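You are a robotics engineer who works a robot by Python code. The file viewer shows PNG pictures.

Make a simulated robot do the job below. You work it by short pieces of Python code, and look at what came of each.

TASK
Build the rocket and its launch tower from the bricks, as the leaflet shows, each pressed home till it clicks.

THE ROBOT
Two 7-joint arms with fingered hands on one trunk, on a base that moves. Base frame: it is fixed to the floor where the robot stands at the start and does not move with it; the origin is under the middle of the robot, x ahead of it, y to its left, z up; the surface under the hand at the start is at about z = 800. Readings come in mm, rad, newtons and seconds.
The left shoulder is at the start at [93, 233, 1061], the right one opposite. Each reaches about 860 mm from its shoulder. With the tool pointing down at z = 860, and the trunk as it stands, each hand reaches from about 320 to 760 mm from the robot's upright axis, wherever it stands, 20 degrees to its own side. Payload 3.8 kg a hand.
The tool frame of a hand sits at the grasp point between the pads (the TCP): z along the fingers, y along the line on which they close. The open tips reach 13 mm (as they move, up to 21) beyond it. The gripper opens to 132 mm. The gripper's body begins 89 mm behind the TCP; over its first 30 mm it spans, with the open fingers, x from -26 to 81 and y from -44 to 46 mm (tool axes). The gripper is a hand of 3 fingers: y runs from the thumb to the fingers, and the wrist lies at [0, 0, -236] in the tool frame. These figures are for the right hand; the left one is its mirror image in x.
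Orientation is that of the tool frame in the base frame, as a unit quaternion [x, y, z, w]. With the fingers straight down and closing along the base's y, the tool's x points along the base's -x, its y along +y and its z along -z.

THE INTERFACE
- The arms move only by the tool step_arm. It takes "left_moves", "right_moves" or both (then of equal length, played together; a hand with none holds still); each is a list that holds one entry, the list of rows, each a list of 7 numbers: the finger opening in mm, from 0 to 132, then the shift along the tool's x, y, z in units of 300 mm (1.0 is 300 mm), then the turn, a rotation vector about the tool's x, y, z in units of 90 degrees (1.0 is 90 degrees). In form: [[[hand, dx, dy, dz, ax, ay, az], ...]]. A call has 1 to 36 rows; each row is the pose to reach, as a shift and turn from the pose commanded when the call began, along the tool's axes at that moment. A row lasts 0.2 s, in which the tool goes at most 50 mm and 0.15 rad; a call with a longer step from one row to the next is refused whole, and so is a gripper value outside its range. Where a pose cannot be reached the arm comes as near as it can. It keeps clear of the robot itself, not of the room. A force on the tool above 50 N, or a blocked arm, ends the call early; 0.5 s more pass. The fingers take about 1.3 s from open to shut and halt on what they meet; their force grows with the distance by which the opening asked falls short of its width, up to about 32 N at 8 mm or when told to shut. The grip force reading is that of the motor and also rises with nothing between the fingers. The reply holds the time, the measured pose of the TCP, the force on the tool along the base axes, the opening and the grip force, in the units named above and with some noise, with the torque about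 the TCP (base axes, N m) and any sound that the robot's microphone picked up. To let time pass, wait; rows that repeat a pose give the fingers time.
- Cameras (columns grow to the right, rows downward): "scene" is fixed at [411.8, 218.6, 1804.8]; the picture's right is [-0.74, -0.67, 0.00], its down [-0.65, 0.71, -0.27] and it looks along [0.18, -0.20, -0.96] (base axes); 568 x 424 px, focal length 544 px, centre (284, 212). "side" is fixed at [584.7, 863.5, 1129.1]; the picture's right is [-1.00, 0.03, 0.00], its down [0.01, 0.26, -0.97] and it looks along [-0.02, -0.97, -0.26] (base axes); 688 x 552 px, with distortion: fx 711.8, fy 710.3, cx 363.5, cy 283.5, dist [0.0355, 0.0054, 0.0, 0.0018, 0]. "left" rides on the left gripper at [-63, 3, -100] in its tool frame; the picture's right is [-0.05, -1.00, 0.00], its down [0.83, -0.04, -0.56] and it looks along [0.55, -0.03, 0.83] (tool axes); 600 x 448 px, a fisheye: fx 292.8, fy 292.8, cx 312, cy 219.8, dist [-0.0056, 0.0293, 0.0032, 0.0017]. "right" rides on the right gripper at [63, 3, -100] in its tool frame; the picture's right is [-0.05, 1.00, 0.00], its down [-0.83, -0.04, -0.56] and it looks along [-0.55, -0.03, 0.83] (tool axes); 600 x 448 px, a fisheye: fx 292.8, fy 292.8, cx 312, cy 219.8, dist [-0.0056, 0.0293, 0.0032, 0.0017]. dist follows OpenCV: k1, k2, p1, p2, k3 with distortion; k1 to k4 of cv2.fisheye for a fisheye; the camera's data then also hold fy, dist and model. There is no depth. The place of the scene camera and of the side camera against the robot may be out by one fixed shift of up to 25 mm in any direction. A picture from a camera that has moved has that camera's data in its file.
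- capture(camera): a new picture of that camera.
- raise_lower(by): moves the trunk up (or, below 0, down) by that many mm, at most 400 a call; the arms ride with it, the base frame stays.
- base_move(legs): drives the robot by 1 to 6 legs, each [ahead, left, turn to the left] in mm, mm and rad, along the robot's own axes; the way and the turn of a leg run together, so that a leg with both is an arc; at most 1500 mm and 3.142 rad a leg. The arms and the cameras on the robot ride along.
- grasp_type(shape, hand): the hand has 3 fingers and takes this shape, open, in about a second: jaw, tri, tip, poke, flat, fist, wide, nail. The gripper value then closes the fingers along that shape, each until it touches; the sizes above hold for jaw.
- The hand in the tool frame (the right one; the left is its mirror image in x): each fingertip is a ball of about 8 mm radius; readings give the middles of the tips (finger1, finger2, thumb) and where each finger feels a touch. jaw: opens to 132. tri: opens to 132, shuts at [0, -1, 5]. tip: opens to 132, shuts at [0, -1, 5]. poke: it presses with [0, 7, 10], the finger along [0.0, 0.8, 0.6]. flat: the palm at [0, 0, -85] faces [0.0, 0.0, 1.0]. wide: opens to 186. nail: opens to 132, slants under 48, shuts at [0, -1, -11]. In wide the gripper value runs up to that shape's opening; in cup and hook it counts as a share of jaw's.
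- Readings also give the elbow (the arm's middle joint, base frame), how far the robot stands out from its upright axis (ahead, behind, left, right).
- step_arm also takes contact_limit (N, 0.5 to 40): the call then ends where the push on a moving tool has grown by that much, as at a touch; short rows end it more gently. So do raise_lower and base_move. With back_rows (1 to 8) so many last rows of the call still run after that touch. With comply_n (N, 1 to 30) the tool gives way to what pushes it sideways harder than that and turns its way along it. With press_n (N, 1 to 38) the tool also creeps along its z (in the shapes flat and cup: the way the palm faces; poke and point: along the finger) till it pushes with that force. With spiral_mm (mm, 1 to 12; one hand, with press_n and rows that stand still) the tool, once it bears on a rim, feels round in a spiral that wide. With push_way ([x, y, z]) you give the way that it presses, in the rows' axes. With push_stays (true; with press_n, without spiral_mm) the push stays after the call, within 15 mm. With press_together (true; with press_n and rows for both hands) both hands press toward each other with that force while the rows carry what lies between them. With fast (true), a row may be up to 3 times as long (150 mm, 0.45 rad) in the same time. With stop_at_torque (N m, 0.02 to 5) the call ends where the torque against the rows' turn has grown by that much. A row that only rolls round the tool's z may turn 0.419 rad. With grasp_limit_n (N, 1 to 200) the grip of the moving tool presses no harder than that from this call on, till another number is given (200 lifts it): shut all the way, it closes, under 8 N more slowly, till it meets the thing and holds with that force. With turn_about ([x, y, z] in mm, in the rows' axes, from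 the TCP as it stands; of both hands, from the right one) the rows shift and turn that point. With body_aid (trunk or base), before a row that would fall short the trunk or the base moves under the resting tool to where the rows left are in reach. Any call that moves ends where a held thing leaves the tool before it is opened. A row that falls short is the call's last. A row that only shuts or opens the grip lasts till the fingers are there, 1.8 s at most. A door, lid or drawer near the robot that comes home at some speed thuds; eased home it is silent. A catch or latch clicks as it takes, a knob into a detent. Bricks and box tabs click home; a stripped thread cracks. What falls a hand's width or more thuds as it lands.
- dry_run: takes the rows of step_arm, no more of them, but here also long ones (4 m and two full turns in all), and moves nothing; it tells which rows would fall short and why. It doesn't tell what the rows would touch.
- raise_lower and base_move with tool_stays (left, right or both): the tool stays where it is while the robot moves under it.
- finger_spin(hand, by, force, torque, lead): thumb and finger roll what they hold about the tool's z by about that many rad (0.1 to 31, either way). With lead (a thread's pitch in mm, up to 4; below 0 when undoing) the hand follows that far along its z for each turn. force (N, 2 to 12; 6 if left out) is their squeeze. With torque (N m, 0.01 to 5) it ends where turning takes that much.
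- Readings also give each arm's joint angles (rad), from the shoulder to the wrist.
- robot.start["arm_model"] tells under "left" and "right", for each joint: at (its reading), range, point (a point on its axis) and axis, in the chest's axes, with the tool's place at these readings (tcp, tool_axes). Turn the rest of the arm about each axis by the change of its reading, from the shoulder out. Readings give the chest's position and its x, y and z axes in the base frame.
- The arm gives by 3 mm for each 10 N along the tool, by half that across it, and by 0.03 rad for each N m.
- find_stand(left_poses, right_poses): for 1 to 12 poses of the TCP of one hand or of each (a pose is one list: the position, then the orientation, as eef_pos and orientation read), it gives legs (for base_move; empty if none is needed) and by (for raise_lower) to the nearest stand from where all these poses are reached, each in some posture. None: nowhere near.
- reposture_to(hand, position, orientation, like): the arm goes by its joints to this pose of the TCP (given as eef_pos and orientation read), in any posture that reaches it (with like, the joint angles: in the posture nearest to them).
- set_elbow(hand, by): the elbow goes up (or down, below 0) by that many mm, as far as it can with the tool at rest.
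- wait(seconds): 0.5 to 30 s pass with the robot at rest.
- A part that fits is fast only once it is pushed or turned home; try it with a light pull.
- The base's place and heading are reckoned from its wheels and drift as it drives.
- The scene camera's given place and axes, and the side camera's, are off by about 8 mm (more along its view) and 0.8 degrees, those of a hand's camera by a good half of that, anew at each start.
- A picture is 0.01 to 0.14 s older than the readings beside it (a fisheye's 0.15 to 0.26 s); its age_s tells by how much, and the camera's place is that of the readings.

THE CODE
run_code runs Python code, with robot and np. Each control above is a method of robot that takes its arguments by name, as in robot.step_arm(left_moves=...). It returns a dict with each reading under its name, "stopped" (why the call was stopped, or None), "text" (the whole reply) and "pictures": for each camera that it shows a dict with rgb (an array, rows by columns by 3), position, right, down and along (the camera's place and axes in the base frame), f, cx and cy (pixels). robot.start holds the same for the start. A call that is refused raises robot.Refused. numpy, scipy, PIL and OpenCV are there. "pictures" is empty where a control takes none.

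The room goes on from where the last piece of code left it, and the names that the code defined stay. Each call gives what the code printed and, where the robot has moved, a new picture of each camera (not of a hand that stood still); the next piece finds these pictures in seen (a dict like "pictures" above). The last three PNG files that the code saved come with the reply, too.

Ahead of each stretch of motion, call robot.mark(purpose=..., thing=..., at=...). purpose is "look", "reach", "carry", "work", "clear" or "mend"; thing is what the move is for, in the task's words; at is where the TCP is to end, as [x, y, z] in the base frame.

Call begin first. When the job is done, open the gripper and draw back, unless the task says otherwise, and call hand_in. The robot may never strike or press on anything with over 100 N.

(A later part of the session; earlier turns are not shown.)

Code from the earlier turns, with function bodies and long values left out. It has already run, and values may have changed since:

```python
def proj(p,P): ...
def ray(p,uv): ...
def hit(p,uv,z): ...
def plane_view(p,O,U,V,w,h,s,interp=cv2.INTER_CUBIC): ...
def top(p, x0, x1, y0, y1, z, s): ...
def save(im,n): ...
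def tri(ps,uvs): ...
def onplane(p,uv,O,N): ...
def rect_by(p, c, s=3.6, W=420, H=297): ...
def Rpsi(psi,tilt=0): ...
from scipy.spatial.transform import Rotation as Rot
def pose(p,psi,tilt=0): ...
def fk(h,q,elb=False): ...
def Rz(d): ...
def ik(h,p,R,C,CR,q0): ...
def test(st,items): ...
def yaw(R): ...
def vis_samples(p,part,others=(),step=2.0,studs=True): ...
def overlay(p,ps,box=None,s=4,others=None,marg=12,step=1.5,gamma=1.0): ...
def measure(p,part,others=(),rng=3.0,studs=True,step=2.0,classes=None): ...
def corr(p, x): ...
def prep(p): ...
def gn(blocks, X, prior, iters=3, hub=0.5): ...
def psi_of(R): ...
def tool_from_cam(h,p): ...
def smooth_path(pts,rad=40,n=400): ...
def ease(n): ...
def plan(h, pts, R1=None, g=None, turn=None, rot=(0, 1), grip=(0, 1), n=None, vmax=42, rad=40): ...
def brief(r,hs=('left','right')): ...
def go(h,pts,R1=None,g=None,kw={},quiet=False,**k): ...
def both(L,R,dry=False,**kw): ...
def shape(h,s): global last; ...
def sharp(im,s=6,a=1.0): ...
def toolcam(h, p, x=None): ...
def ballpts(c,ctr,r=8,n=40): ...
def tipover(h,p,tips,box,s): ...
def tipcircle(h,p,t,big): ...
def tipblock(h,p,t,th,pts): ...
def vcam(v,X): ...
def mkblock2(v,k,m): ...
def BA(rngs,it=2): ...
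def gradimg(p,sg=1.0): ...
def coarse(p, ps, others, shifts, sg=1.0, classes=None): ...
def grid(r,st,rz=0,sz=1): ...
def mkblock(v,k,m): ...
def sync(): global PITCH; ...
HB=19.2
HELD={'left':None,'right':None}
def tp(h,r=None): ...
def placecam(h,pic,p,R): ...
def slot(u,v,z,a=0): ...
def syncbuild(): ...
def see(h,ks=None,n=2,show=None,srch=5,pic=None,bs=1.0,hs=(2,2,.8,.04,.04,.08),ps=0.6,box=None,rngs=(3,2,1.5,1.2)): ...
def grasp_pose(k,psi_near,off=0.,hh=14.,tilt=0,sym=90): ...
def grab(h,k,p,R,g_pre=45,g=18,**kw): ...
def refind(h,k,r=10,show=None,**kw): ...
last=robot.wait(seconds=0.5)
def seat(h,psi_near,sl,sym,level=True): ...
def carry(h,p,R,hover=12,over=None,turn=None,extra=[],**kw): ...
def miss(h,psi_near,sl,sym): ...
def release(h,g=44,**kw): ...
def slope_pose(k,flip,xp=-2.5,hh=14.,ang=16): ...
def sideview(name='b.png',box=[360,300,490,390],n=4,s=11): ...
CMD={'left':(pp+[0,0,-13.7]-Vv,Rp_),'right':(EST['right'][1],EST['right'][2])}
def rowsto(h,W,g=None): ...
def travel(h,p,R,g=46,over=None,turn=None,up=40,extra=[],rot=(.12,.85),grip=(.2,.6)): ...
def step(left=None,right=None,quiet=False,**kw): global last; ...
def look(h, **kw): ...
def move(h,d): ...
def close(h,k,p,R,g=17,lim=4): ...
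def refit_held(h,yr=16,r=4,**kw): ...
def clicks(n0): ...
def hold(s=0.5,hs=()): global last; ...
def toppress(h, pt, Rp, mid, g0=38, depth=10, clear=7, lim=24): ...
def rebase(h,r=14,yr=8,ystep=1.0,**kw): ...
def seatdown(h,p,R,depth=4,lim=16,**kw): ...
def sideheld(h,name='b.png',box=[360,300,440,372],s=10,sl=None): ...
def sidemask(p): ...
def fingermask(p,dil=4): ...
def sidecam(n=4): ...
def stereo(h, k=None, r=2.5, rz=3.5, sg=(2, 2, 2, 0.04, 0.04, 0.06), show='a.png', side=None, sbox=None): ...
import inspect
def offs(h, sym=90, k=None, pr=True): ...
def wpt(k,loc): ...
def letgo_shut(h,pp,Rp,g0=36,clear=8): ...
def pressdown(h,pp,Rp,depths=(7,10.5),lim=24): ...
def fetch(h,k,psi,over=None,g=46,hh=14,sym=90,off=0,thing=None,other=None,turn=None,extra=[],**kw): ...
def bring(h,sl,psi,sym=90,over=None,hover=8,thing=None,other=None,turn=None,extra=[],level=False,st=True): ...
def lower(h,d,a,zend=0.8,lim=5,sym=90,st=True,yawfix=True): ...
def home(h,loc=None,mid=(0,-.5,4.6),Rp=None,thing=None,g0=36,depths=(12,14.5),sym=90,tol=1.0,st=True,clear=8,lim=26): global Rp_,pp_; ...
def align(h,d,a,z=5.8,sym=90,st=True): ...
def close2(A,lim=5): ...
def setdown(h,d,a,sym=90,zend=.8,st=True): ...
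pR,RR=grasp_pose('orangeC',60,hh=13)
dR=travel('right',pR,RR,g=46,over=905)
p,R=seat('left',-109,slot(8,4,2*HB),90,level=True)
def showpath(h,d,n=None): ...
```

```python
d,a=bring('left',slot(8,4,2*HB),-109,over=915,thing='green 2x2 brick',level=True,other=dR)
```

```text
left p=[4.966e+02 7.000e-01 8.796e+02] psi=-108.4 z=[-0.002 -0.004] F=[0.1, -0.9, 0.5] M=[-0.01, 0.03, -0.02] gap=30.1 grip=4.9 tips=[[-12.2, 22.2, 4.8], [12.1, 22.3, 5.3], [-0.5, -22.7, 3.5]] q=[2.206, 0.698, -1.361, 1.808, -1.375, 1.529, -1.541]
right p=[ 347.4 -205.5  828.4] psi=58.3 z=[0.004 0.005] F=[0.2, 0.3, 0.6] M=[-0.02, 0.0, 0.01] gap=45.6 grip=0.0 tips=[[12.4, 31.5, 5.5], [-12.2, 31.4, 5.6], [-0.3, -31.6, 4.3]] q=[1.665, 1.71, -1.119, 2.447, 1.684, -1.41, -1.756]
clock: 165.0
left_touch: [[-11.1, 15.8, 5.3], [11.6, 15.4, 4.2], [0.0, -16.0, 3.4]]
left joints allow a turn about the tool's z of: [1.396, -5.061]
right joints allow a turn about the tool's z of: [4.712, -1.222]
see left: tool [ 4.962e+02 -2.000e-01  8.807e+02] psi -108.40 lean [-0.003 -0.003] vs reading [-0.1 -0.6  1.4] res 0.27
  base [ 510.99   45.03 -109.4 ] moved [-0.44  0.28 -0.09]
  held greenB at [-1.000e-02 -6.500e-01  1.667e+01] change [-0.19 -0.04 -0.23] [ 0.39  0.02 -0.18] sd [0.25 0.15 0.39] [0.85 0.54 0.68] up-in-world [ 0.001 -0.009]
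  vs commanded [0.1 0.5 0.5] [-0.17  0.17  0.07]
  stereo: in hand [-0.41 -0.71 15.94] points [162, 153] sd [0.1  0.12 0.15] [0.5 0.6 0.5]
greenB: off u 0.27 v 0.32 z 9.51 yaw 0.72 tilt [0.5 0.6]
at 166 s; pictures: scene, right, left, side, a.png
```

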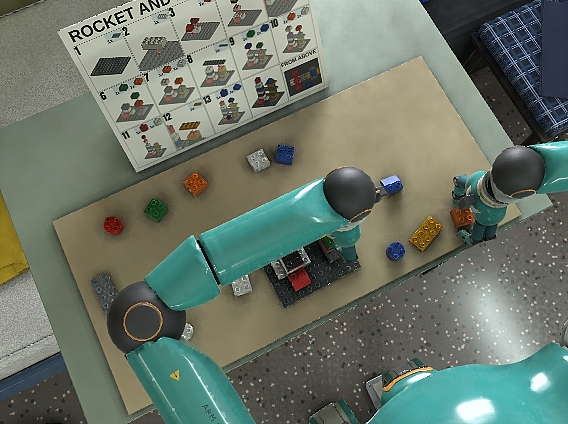

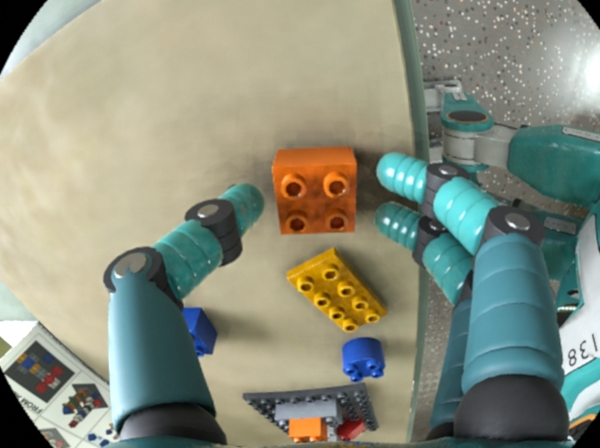

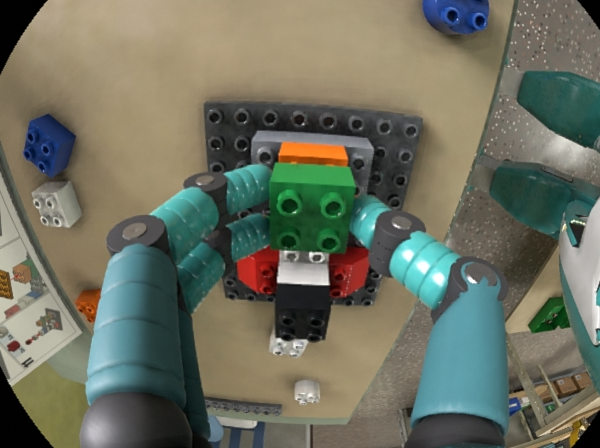

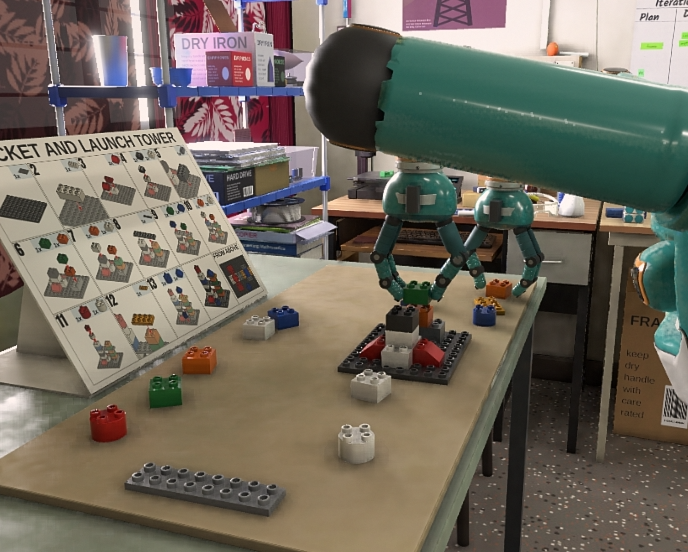

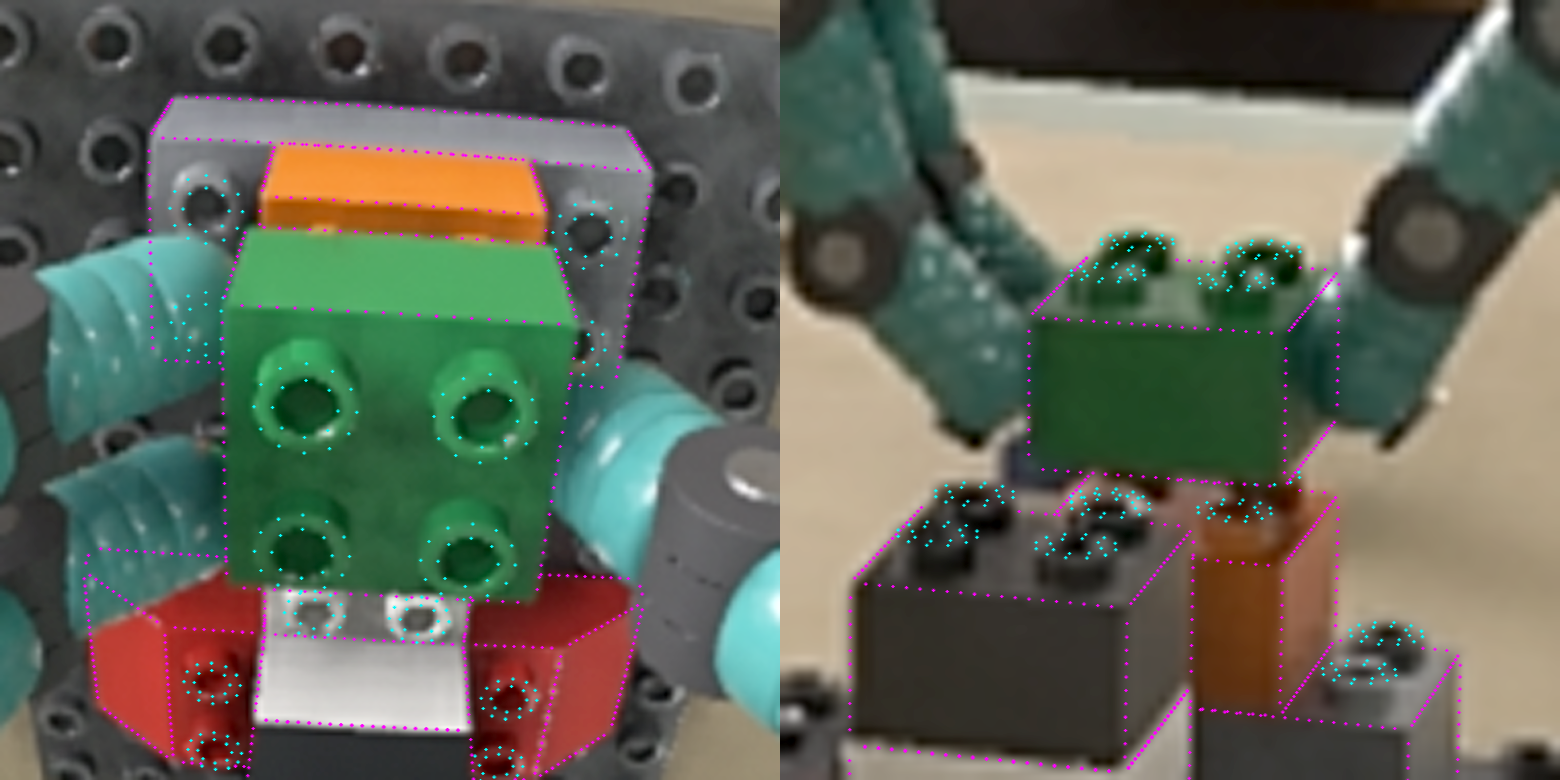

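```python
d,a=setdown('left',d,a)
if np.linalg.norm(d[:2])<.75 and abs(a)<1.5: home('left',thing='green 2x2 brick')
```

```text
left p=[4.967e+02 4.000e-01 8.715e+02] psi=-109.1 z=[-0.002 -0.004] F=[1.3, 0.7, 3.7] M=[0.0, 0.0, 0.0] gap=30.3 grip=5.2 tips=[[-12.2, 22.2, 4.8], [12.1, 22.3, 5.3], [-0.1, -23.1, 3.4]] q=[2.194, 0.698, -1.367, 1.815, -1.389, 1.518, -1.552]
clock: 167.3
left_touch: [[-11.0, 15.6, 5.2], [12.6, 15.7, 5.1], [0.0, -16.1, 2.8]]
left joints allow a turn about the tool's z of: [1.396, -5.061]
left p=[4.967e+02 4.000e-01 8.715e+02] psi=-109.1 z=[-0.002 -0.004] F=[0.2, 0.6, 4.3] M=[0.0, 0.0, 0.04] gap=30.3 grip=5.4 tips=[[-12.2, 22.2, 4.8], [12.1, 22.3, 5.3], [-0.1, -23.1, 3.4]] q=[2.194, 0.698, -1.367, 1.815, -1.389, 1.518, -1.552]
clock: 167.8
left_mean force: [0.14, 0.46, 4.12]
left_touch: [[-11.4, 15.3, 5.8], [12.6, 15.8, 5.0], [-0.6, -16.3, 3.1]]
right_mean force: [-0.05, 0.28, -0.06]
see left: tool [4.958e+02 3.000e-01 8.734e+02] psi -109.13 lean [-0.0022 -0.0035] vs reading [-0.7  0.5  2.2] res 0.30
  base [ 510.95   45.18 -109.44] moved [-0.04  0.15 -0.04]
  held greenB at [-0.19 -0.67 15.71] change [ 0.32  0.01 -0.23] [-0.13 -0.53  0.12] sd [0.25 0.17 0.39] [0.88 0.56 0.68] up-in-world [ 0.007 -0.003]
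  stereo: in hand [-0.54 -0.62 15.02] points [156, 141] sd [0.1  0.12 0.16] [0.5 0.6 0.5]
greenB: off u 0.19 v -0.03 z 3.13 yaw 0.01 tilt [0.1 0.4]
left p=[4.964e+02 1.000e-01 8.976e+02] psi=-109.2 z=[0.002 0.001] F=[-0.2, 0.2, 0.8] M=[0.0, 0.04, 0.01] gap=0.0 grip=15.0 tips=[[-11.9, 4.3, 5.9], [11.8, 4.6, 5.4], [0.6, -5.1, 3.6]] q=[2.232, 0.7, -1.337, 1.796, -1.349, 1.564, -1.559]
clock: 172.4
left joints allow a turn about the tool's z of: [1.396, -5.061]
see left: tool [ 4.964e+02 -4.000e-01  8.991e+02] psi -109.18 lean [0.0026 0.0018] vs reading [0.1 0.5 2.1] res 0.26
  base [ 510.92   45.16 -109.38] moved [-0.02 -0.02  0.06]
  vs commanded [ 0.9 -0.4 -0.1] [ 0.1  -0.15 -0.06]
points [87, 170] sd [0.12 0.14 0.19] [0.6 0.7 0.5]
greenB: off u -0.03 v -0.06 z 3.26 yaw 0.09 tilt [0.3 0.1]
left p=[4.964e+02 5.000e-01 8.877e+02] psi=-109.1 z=[ 0.011 -0.005] F=[1.2, 1.4, 20.3] M=[0.01, -0.1, 0.04] gap=0.0 grip=14.7 tips=[[-11.8, 1.4, 3.5], [11.4, 2.8, 2.8], [0.0, -0.9, 1.4]] q=[2.213, 0.698, -1.344, 1.812, -1.377, 1.546, -1.546]
clock: 180.7
left joints allow a turn about the tool's z of: [1.396, -5.061]
heard: click
CLICKS [' click']
see left: tool [ 4.952e+02 -4.000e-01  8.888e+02] psi -109.18 lean [ 0.0101 -0.0042] vs reading [-0.2 -0.7  1.9] res 0.26
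  base [ 510.76   45.2  -109.39] moved [-0.17  0.04 -0.01]
points [77, 143] sd [0.11 0.14 0.21] [0.6 0.7 0.5]
greenB: off u -0.25 v -0.11 z -0.21 yaw -0.01 tilt [0.5 0.1]
at 181 s; pictures: scene, left, side, a.png, b.png
```

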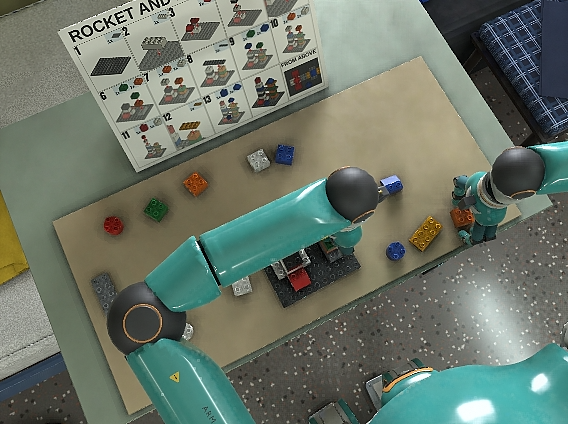

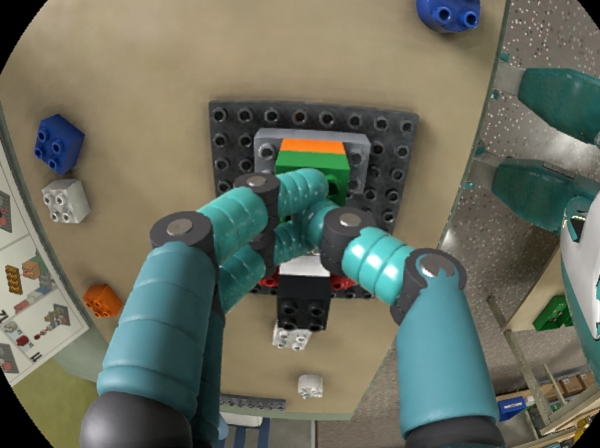

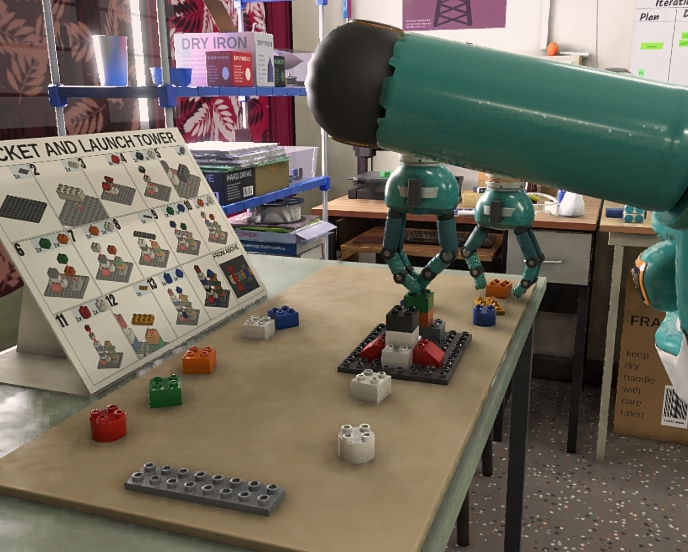

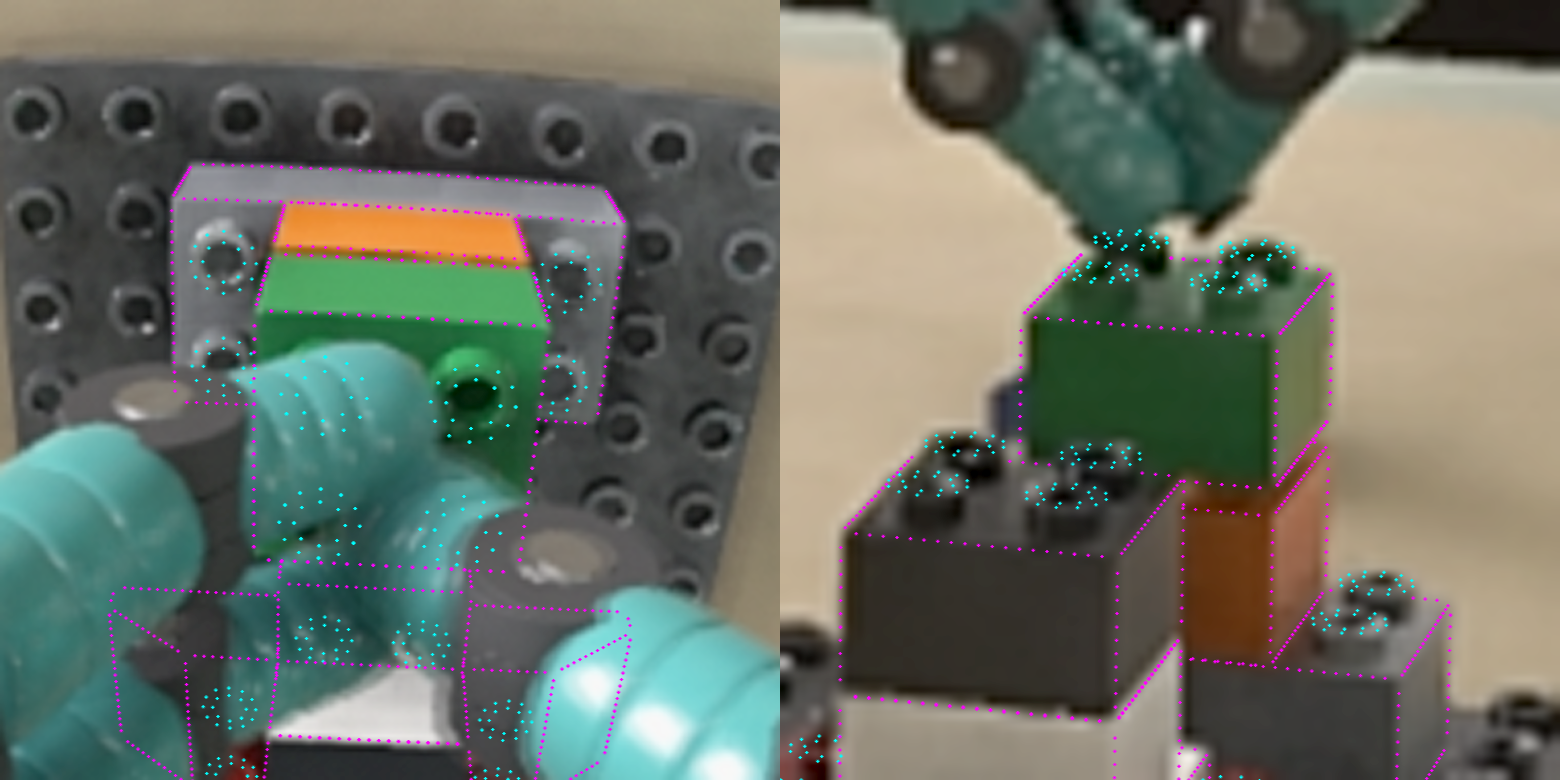

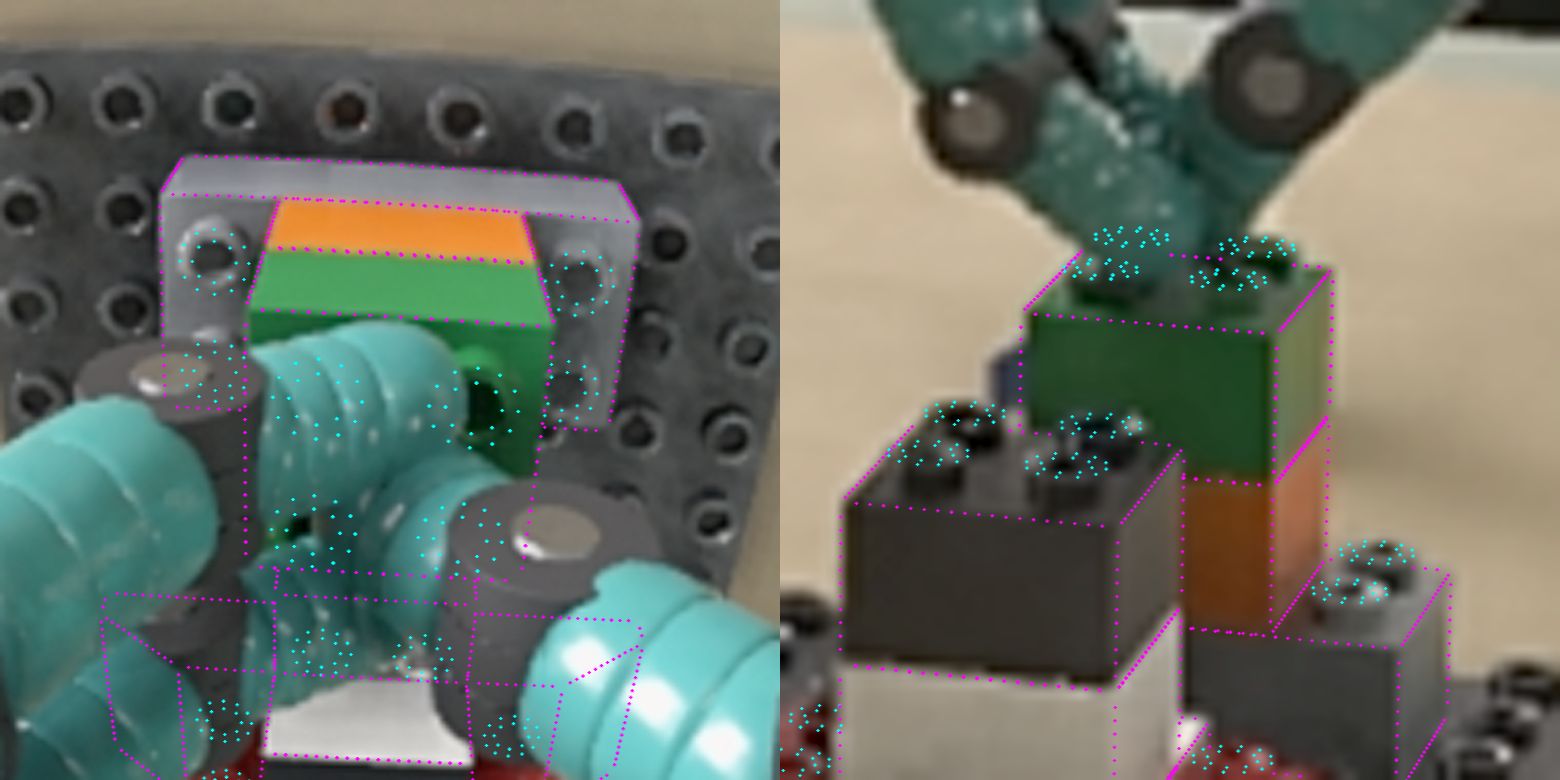

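```python
pL,RL=fetch('left','whiteC',-115,over=922,hh=12.5,thing='white 2x2 brick',box=[200,100,440,300])
look('right',show='b.png',bs=.2,box=[200,100,440,300]); pR,RR=grasp_pose('orangeC',60,hh=13); print(np.round(pR-CMD['right'][0],1))
```

```text
left p=[560.8 166.2 825.8] psi=-120.9 z=[-0.008  0.002] F=[-0.2, 0.5, 0.7] M=[0.03, 0.01, 0.0] gap=46.1 grip=0.1 tips=[[-11.7, 31.0, 5.6], [12.2, 30.2, 5.2], [-0.8, -31.2, 3.8]] q=[1.95, 1.197, -1.353, 2.11, -1.492, 1.464, -2.0]
clock: 183.0
left joints allow a turn about the tool's z of: [0.873, -4.887]
see left: tool [560.8 164.2 827.6] psi -120.89 lean [-0.0064  0.0019] vs reading [ 0.3 -1.5  1.9] res 0.22
  vs commanded [-1.   0.7 -0.4] [0.11 0.37 0.01]
grasp correction [ 0.8 -0.5  0.4] 0.1
see right: tool [ 346.5 -205.7  829.8] psi 58.22 lean [0.0023 0.0032] vs reading [0.  0.6 0.9] res 0.38
  shifted {'yellow': [-0.5, 0.1, 1.6]}
  vs commanded [0.2 0.9 1.3] [ 0.18 -0.13 -0.03]
[-0.3 -1.3 -1.3]
at 183 s; pictures: scene, left, side, a.png, b.png
```

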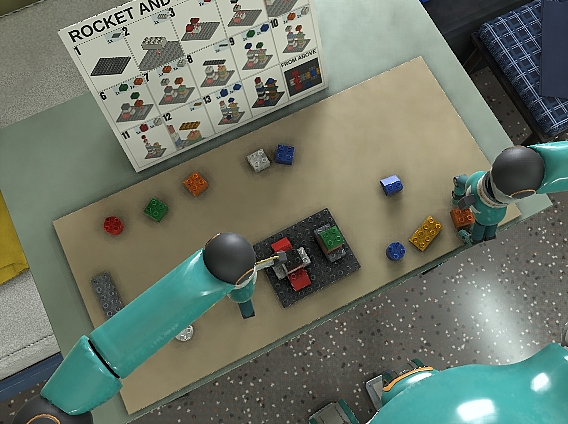

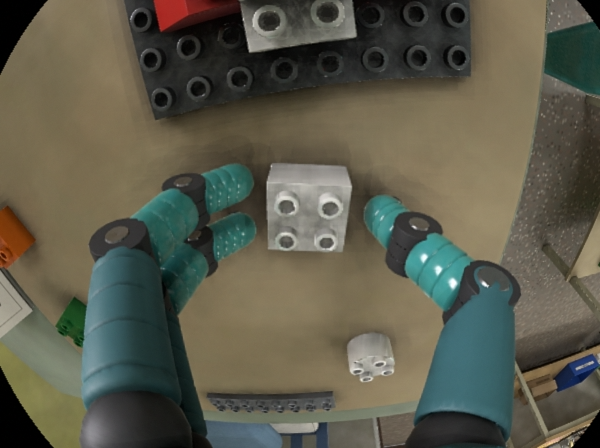

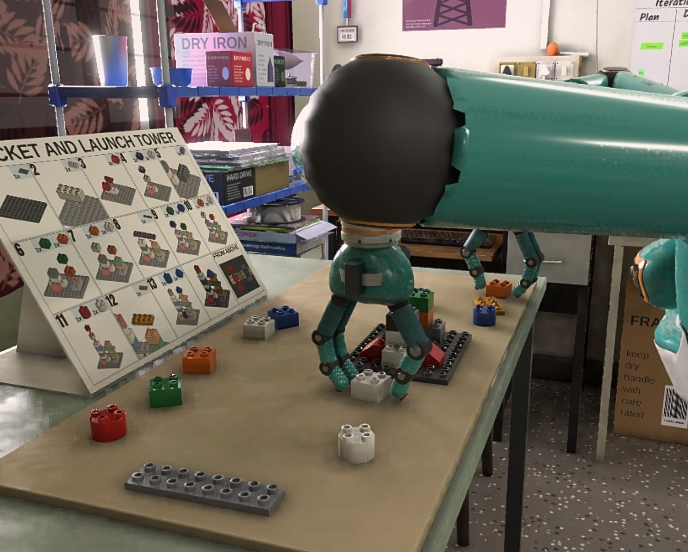

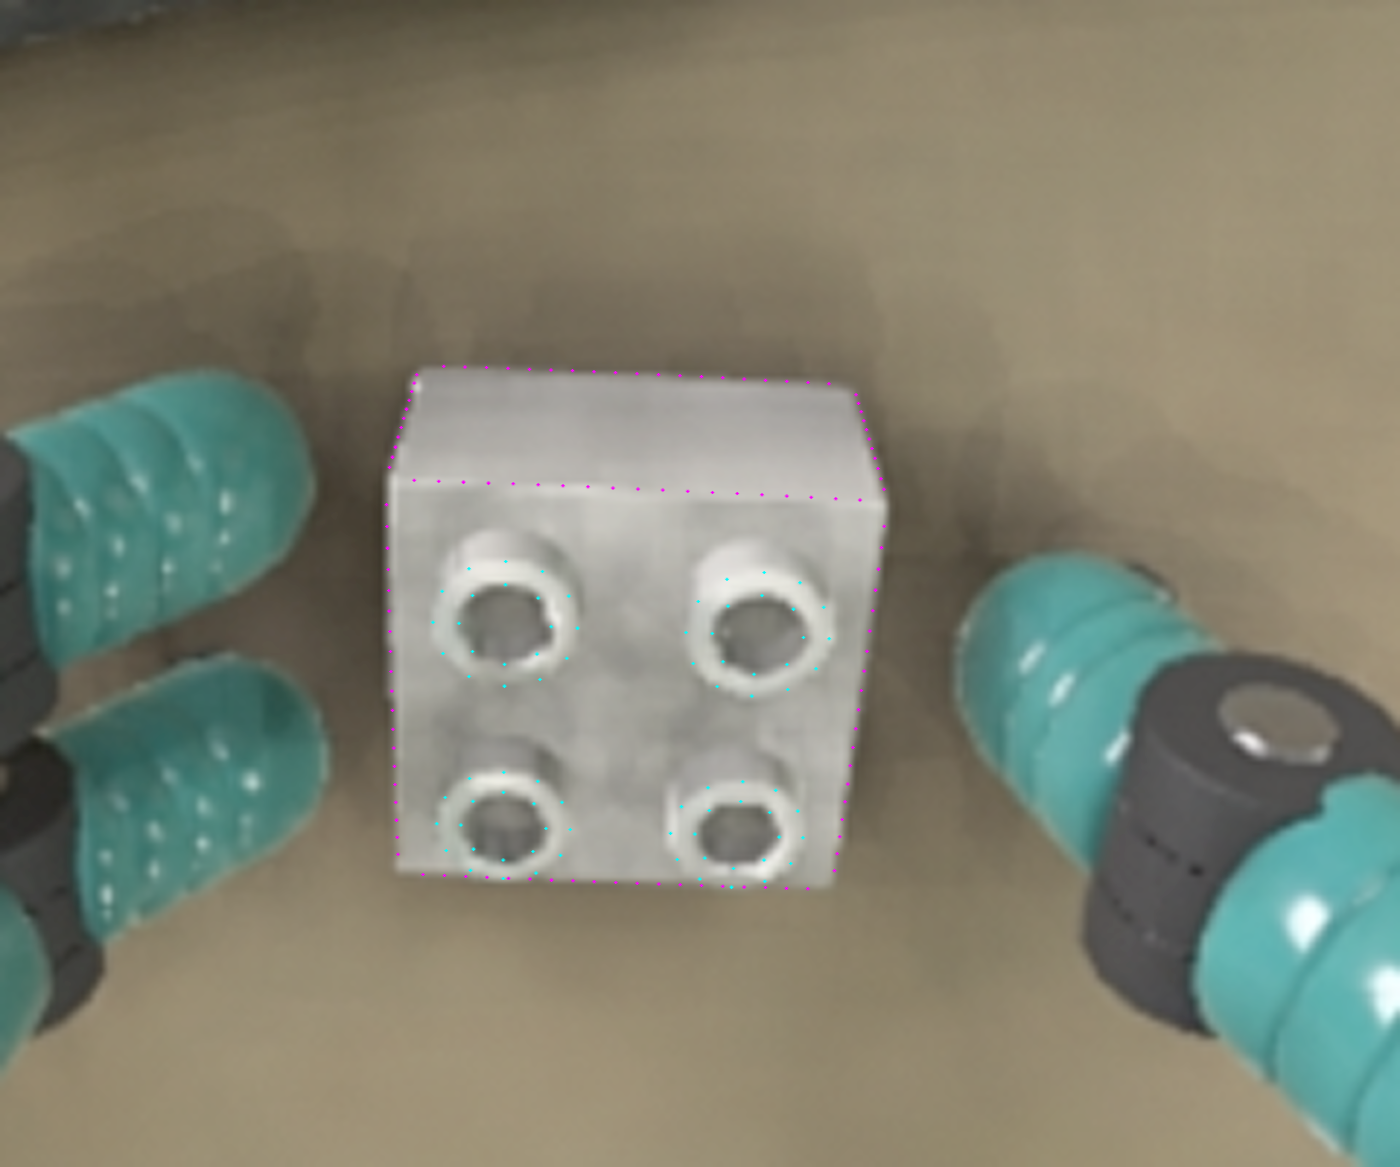

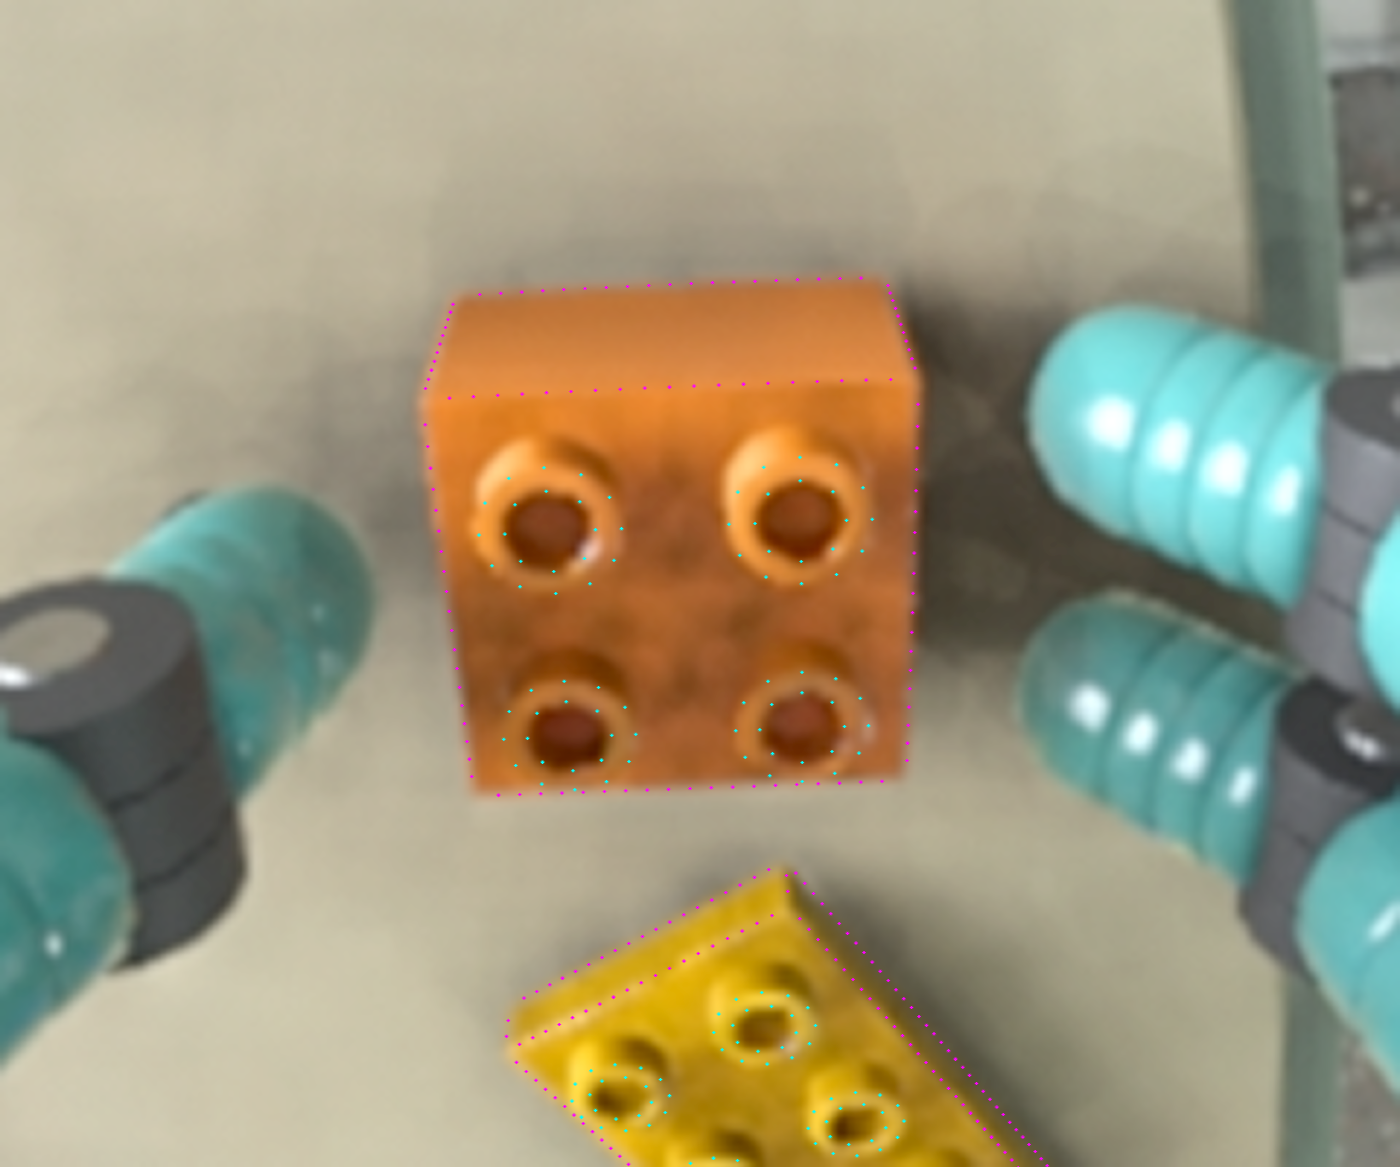

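```python
close2({'left':('whiteC',pL+[0,0,-.4],RL,17),'right':('orangeC',pR,RR,17)})
see('right',bs=.2); see('left')
ok=all(last[h+'_gripper_opening']>24 for h in ('left','right')) if 'left_gripper_opening' in last else True
print([k for k in last.keys()])
assert np.linalg.norm(HELD['left'][1][:2])<2.5
d,a=bring('left',slot(3,4,3*HB),-109,over=925,thing='white 2x2 brick',level=True)
```

```text
left p=[561.6 164.8 825.4] psi=-120.9 z=[0.006 0.001] F=[-0.3, -0.5, -0.2] M=[0.0, -0.01, -0.02] gap=28.6 grip=5.1 tips=[[-11.8, 22.1, 4.8], [12.9, 23.0, 4.8], [0.3, -21.3, 4.3]] q=[1.951, 1.197, -1.353, 2.117, -1.504, 1.464, -1.99]
right p=[ 346.4 -208.4  826.7] psi=58.3 z=[0.003 0.004] F=[-0.1, -0.7, 0.9] M=[0.01, 0.02, 0.04] gap=28.3 grip=4.8 tips=[[12.0, 21.8, 4.9], [-12.2, 21.8, 5.7], [0.4, -22.3, 3.3]] q=[1.648, 1.71, -1.129, 2.443, 1.665, -1.396, -1.763]
clock: 184.7
left_touch: [[-11.6, 15.6, 4.8], [12.3, 16.0, 4.5], [-0.4, -15.1, 4.3]]
right_touch: [[11.5, 15.8, 5.1], [-10.1, 15.9, 4.5], [0.7, -15.5, 3.4]]
left joints allow a turn about the tool's z of: [0.873, -4.887]
right joints allow a turn about the tool's z of: [4.712, -1.222]
see right: tool [ 345.9 -208.   827.5] psi 58.27 lean [0.0013 0.0036] vs reading [ 0.1 -0.3  1.5] res 0.35
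  held orangeC at [-0.53  0.35 17.06] change [-0.67  0.67 -0.94] [-0.38  0.66 -0.06] sd [0.24 0.12 0.39] [0.83 0.58 0.54] up-in-world [0.01  0.003]
see left: tool [561.7 163.6 827.7] psi -120.90 lean [0.0074 0.0015] vs reading [ 0.2 -0.5  1.9] res 0.18
  held whiteC at [ 0.36 -0.05 17.19] change [0.32 0.34 0.09] [-0.06  0.17  0.36] sd [0.25 0.13 0.38] [0.77 0.56 0.57] up-in-world [-0.01  -0.003]
['stopped', 'text', 'clock', 'left_eef_pos', 'left_orientation', 'left_ft_force', 'left_moment', 'left_finger_gap', 'left_grasp_force', 'left_shape', 'left_fingertips', 'left_touch', 'left_joint angles', 'left_elbow', 'right_eef_pos', 'right_orientation', 'right_ft_force', 'right_moment', 'right_finger_gap', 'right_grasp_force', 'right_shape', 'right_fingertips', 'right_touch', 'right_joint angles', 'right_elbow', "left joints allow a turn about the tool's z of", "right joints allow a turn about the tool's z of", 'trunk travel left (down, up)', 'robot x, y, heading', 'stands out', 'chest position', 'chest axes', 'pictures']
left p=[522.2  75.  897.7] psi=-108.8 z=[0.008 0.003] F=[-0.2, -0.1, -1.1] M=[0.03, 0.0, 0.02] gap=27.9 grip=4.2 tips=[[-11.5, 21.9, 5.9], [11.6, 22.3, 4.6], [0.3, -21.3, 4.3]] q=[2.169, 0.937, -1.306, 1.979, -1.347, 1.576, -1.611]
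clock: 186.5
left_touch: [[-11.1, 15.9, 5.1], [11.9, 15.6, 5.0], [-0.3, -14.7, 4.3]]
right_touch: [[11.8, 15.2, 4.9], [-12.4, 14.8, 4.6], [-0.2, -16.3, 3.7]]
left joints allow a turn about the tool's z of: [1.396, -4.712]
see left: tool [522.1  74.2 899.2] psi -108.94 lean [0.0083 0.0022] vs reading [-0.2  0.6  1.9] res 0.23
  base [ 511.23   45.28 -109.52] moved [ 0.48  0.08 -0.14]
  held whiteC at [ 0.31 -0.2  17.4 ] change [0.04 0.02 0.21] [ 0.81 -0.45  0.19] sd [0.26 0.14 0.41] [0.88 0.59 0.65] up-in-world [ 0.006 -0.002]
  vs commanded [ 0.8 -0.7 -0.5] [ 0.13 -0.48  0.09]
  stereo: in hand [ 0.07 -0.06 16.68] points [151, 166] sd [0.09 0.12 0.14] [0.5 0.6 0.4]
whiteC: off u 0.79 v 0.59 z 8.03 yaw -0.23 tilt [0.6 0.1]
at 187 s; pictures: scene, right, left, side, a.png
```

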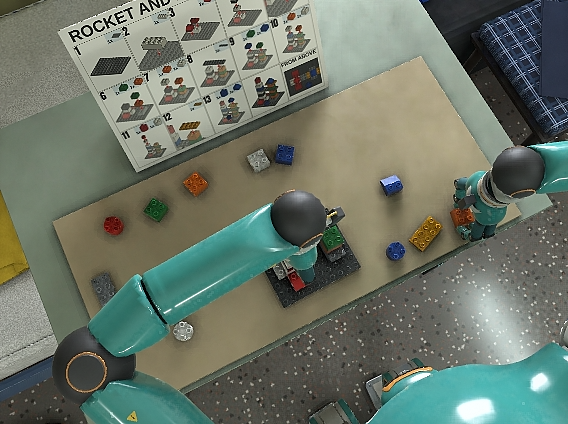

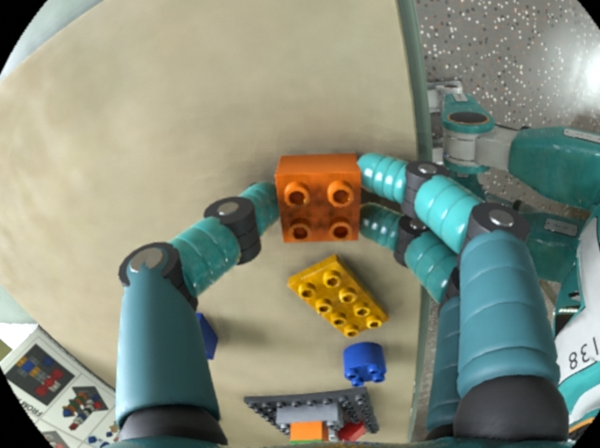

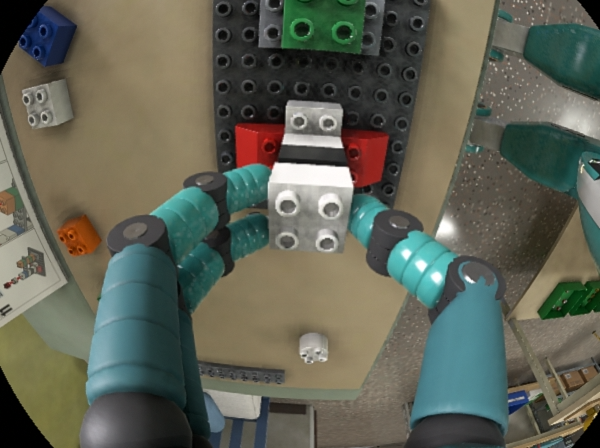

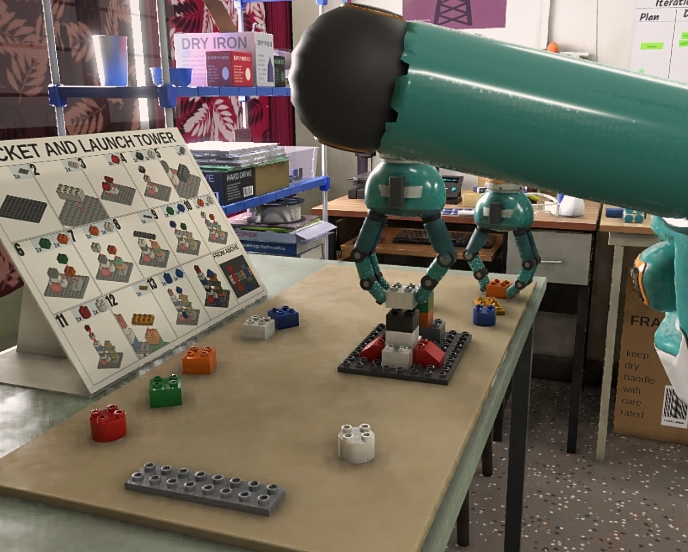

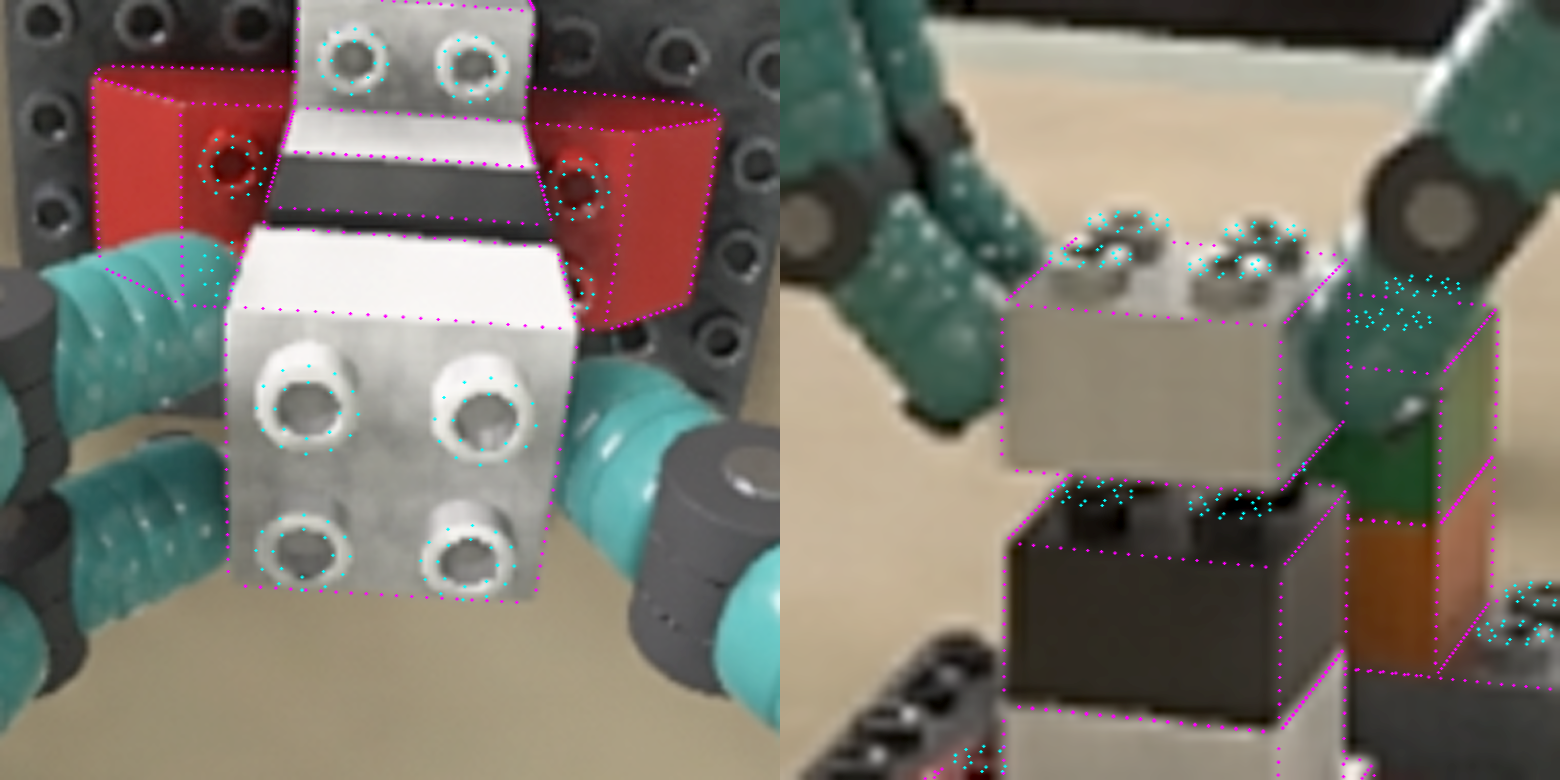

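```python
d,a=setdown('left',d,a)
if np.linalg.norm(d[:2])<.75 and abs(a)<1.5: home('left',thing='white 2x2 brick')
```

```text
left p=[520.5  75.7 892.1] psi=-109.0 z=[0.009 0.001] F=[1.8, 0.5, 2.9] M=[-0.03, -0.01, 0.04] gap=28.1 grip=4.8 tips=[[-11.5, 21.9, 5.9], [11.6, 22.3, 4.6], [0.3, -21.3, 4.3]] q=[2.159, 0.939, -1.309, 1.99, -1.358, 1.567, -1.607]
clock: 188.9
left_touch: [[-10.8, 16.1, 5.2], [11.7, 15.6, 5.0], [-0.4, -14.8, 3.6]]
right_touch: [[12.5, 15.4, 4.6], [-11.3, 15.3, 4.2], [-0.2, -15.4, 4.2]]
left joints allow a turn about the tool's z of: [1.396, -4.712]
left p=[520.5  75.7 892.1] psi=-109.0 z=[0.009 0.001] F=[-0.4, 0.6, 3.0] M=[-0.01, 0.0, -0.02] gap=28.1 grip=5.2 tips=[[-11.5, 21.9, 5.9], [11.6, 22.3, 4.6], [0.3, -21.3, 4.3]] q=[2.159, 0.939, -1.309, 1.99, -1.358, 1.567, -1.607]
clock: 189.4
left_mean force: [0.62, -0.07, 2.37]
left_touch: [[-11.2, 16.4, 5.4], [11.8, 16.1, 5.0], [0.3, -15.1, 4.5]]
right_mean force: [0.2, 0.08, 0.09]
right_touch: [[11.3, 15.9, 5.0], [-11.6, 16.3, 4.6], [-0.2, -15.8, 4.0]]
see left: tool [521.3  75.1 894.1] psi -108.91 lean [0.0088 0.0035] vs reading [0.9 0.3 2. ] res 0.25
  base [ 510.85   45.28 -109.4 ] moved [-0.38  0.    0.13]
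  held whiteC at [ 0.23 -0.09 17.01] change [0.34 0.01 0.33] [ 0.18 -0.88 -0.25] sd [0.25 0.14 0.4 ] [0.87 0.59 0.66] up-in-world [0.006 0.002]
  stereo: in hand [ 0.07  0.12 16.46] points [155, 160] sd [0.09 0.12 0.14] [0.5 0.5 0.5]
whiteC: off u 0.04 v 0.17 z 3.09 yaw -0.49 tilt [ 0.3 -0.1]
left p=[520.1  75.5 918.5] psi=-109.0 z=[ 0.002 -0.006] F=[0.1, -0.3, -1.0] M=[-0.01, -0.01, -0.03] gap=0.0 grip=15.1 tips=[[-12.6, 2.9, 3.4], [11.5, 2.9, 3.8], [-0.3, -3.5, 1.7]] q=[2.19, 0.949, -1.274, 1.97, -1.307, 1.604, -1.621]
clock: 193.3
right_touch: [[12.2, 16.0, 4.7], [-10.5, 16.2, 4.3], [-0.2, -15.8, 3.7]]
left joints allow a turn about the tool's z of: [1.396, -4.887]
see left: tool [520.8  75.3 918.7] psi -108.94 lean [ 0.0018 -0.0039] vs reading [0.4 0.3 0.8] res 0.25
  base [ 510.78   45.32 -109.42] moved [-0.07  0.04 -0.02]
  vs commanded [-1.1  0.2  0.3] [-0.23 -0.11 -0.  ]
points [81, 192] sd [0.1  0.14 0.16] [0.6 0.6 0.5]
whiteC: off u -0.12 v 0.10 z 3.26 yaw -0.60 tilt [0.  0.2]
left p=[521.5  76.  907.5] psi=-108.8 z=[ 0.01 -0.01] F=[2.0, 1.0, 19.0] M=[0.01, -0.05, -0.03] gap=0.0 grip=15.0 tips=[[-12.1, 0.5, 3.2], [12.1, 1.8, 2.9], [-0.3, -2.4, 2.0]] q=[2.175, 0.949, -1.292, 1.981, -1.337, 1.58, -1.62]
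clock: 195.3
right_touch: [[11.9, 15.8, 5.3], [-11.1, 16.1, 5.2], [0.1, -16.5, 4.0]]
left joints allow a turn about the tool's z of: [1.396, -4.712]
heard: click
CLICKS [' click']
see left: tool [522.   74.7 908.1] psi -108.89 lean [ 0.0089 -0.0079] vs reading [ 0.9 -1.2  1.3] res 0.25
  base [ 510.41   45.47 -109.39] moved [-0.38  0.15  0.03]
points [79, 157] sd [0.1  0.14 0.17] [0.6 0.6 0.5]
whiteC: off u 0.10 v 0.09 z 0.05 yaw -0.69 tilt [-0.2 -0.1]
at 195 s; pictures: scene, left, side, a.png, b.png
```

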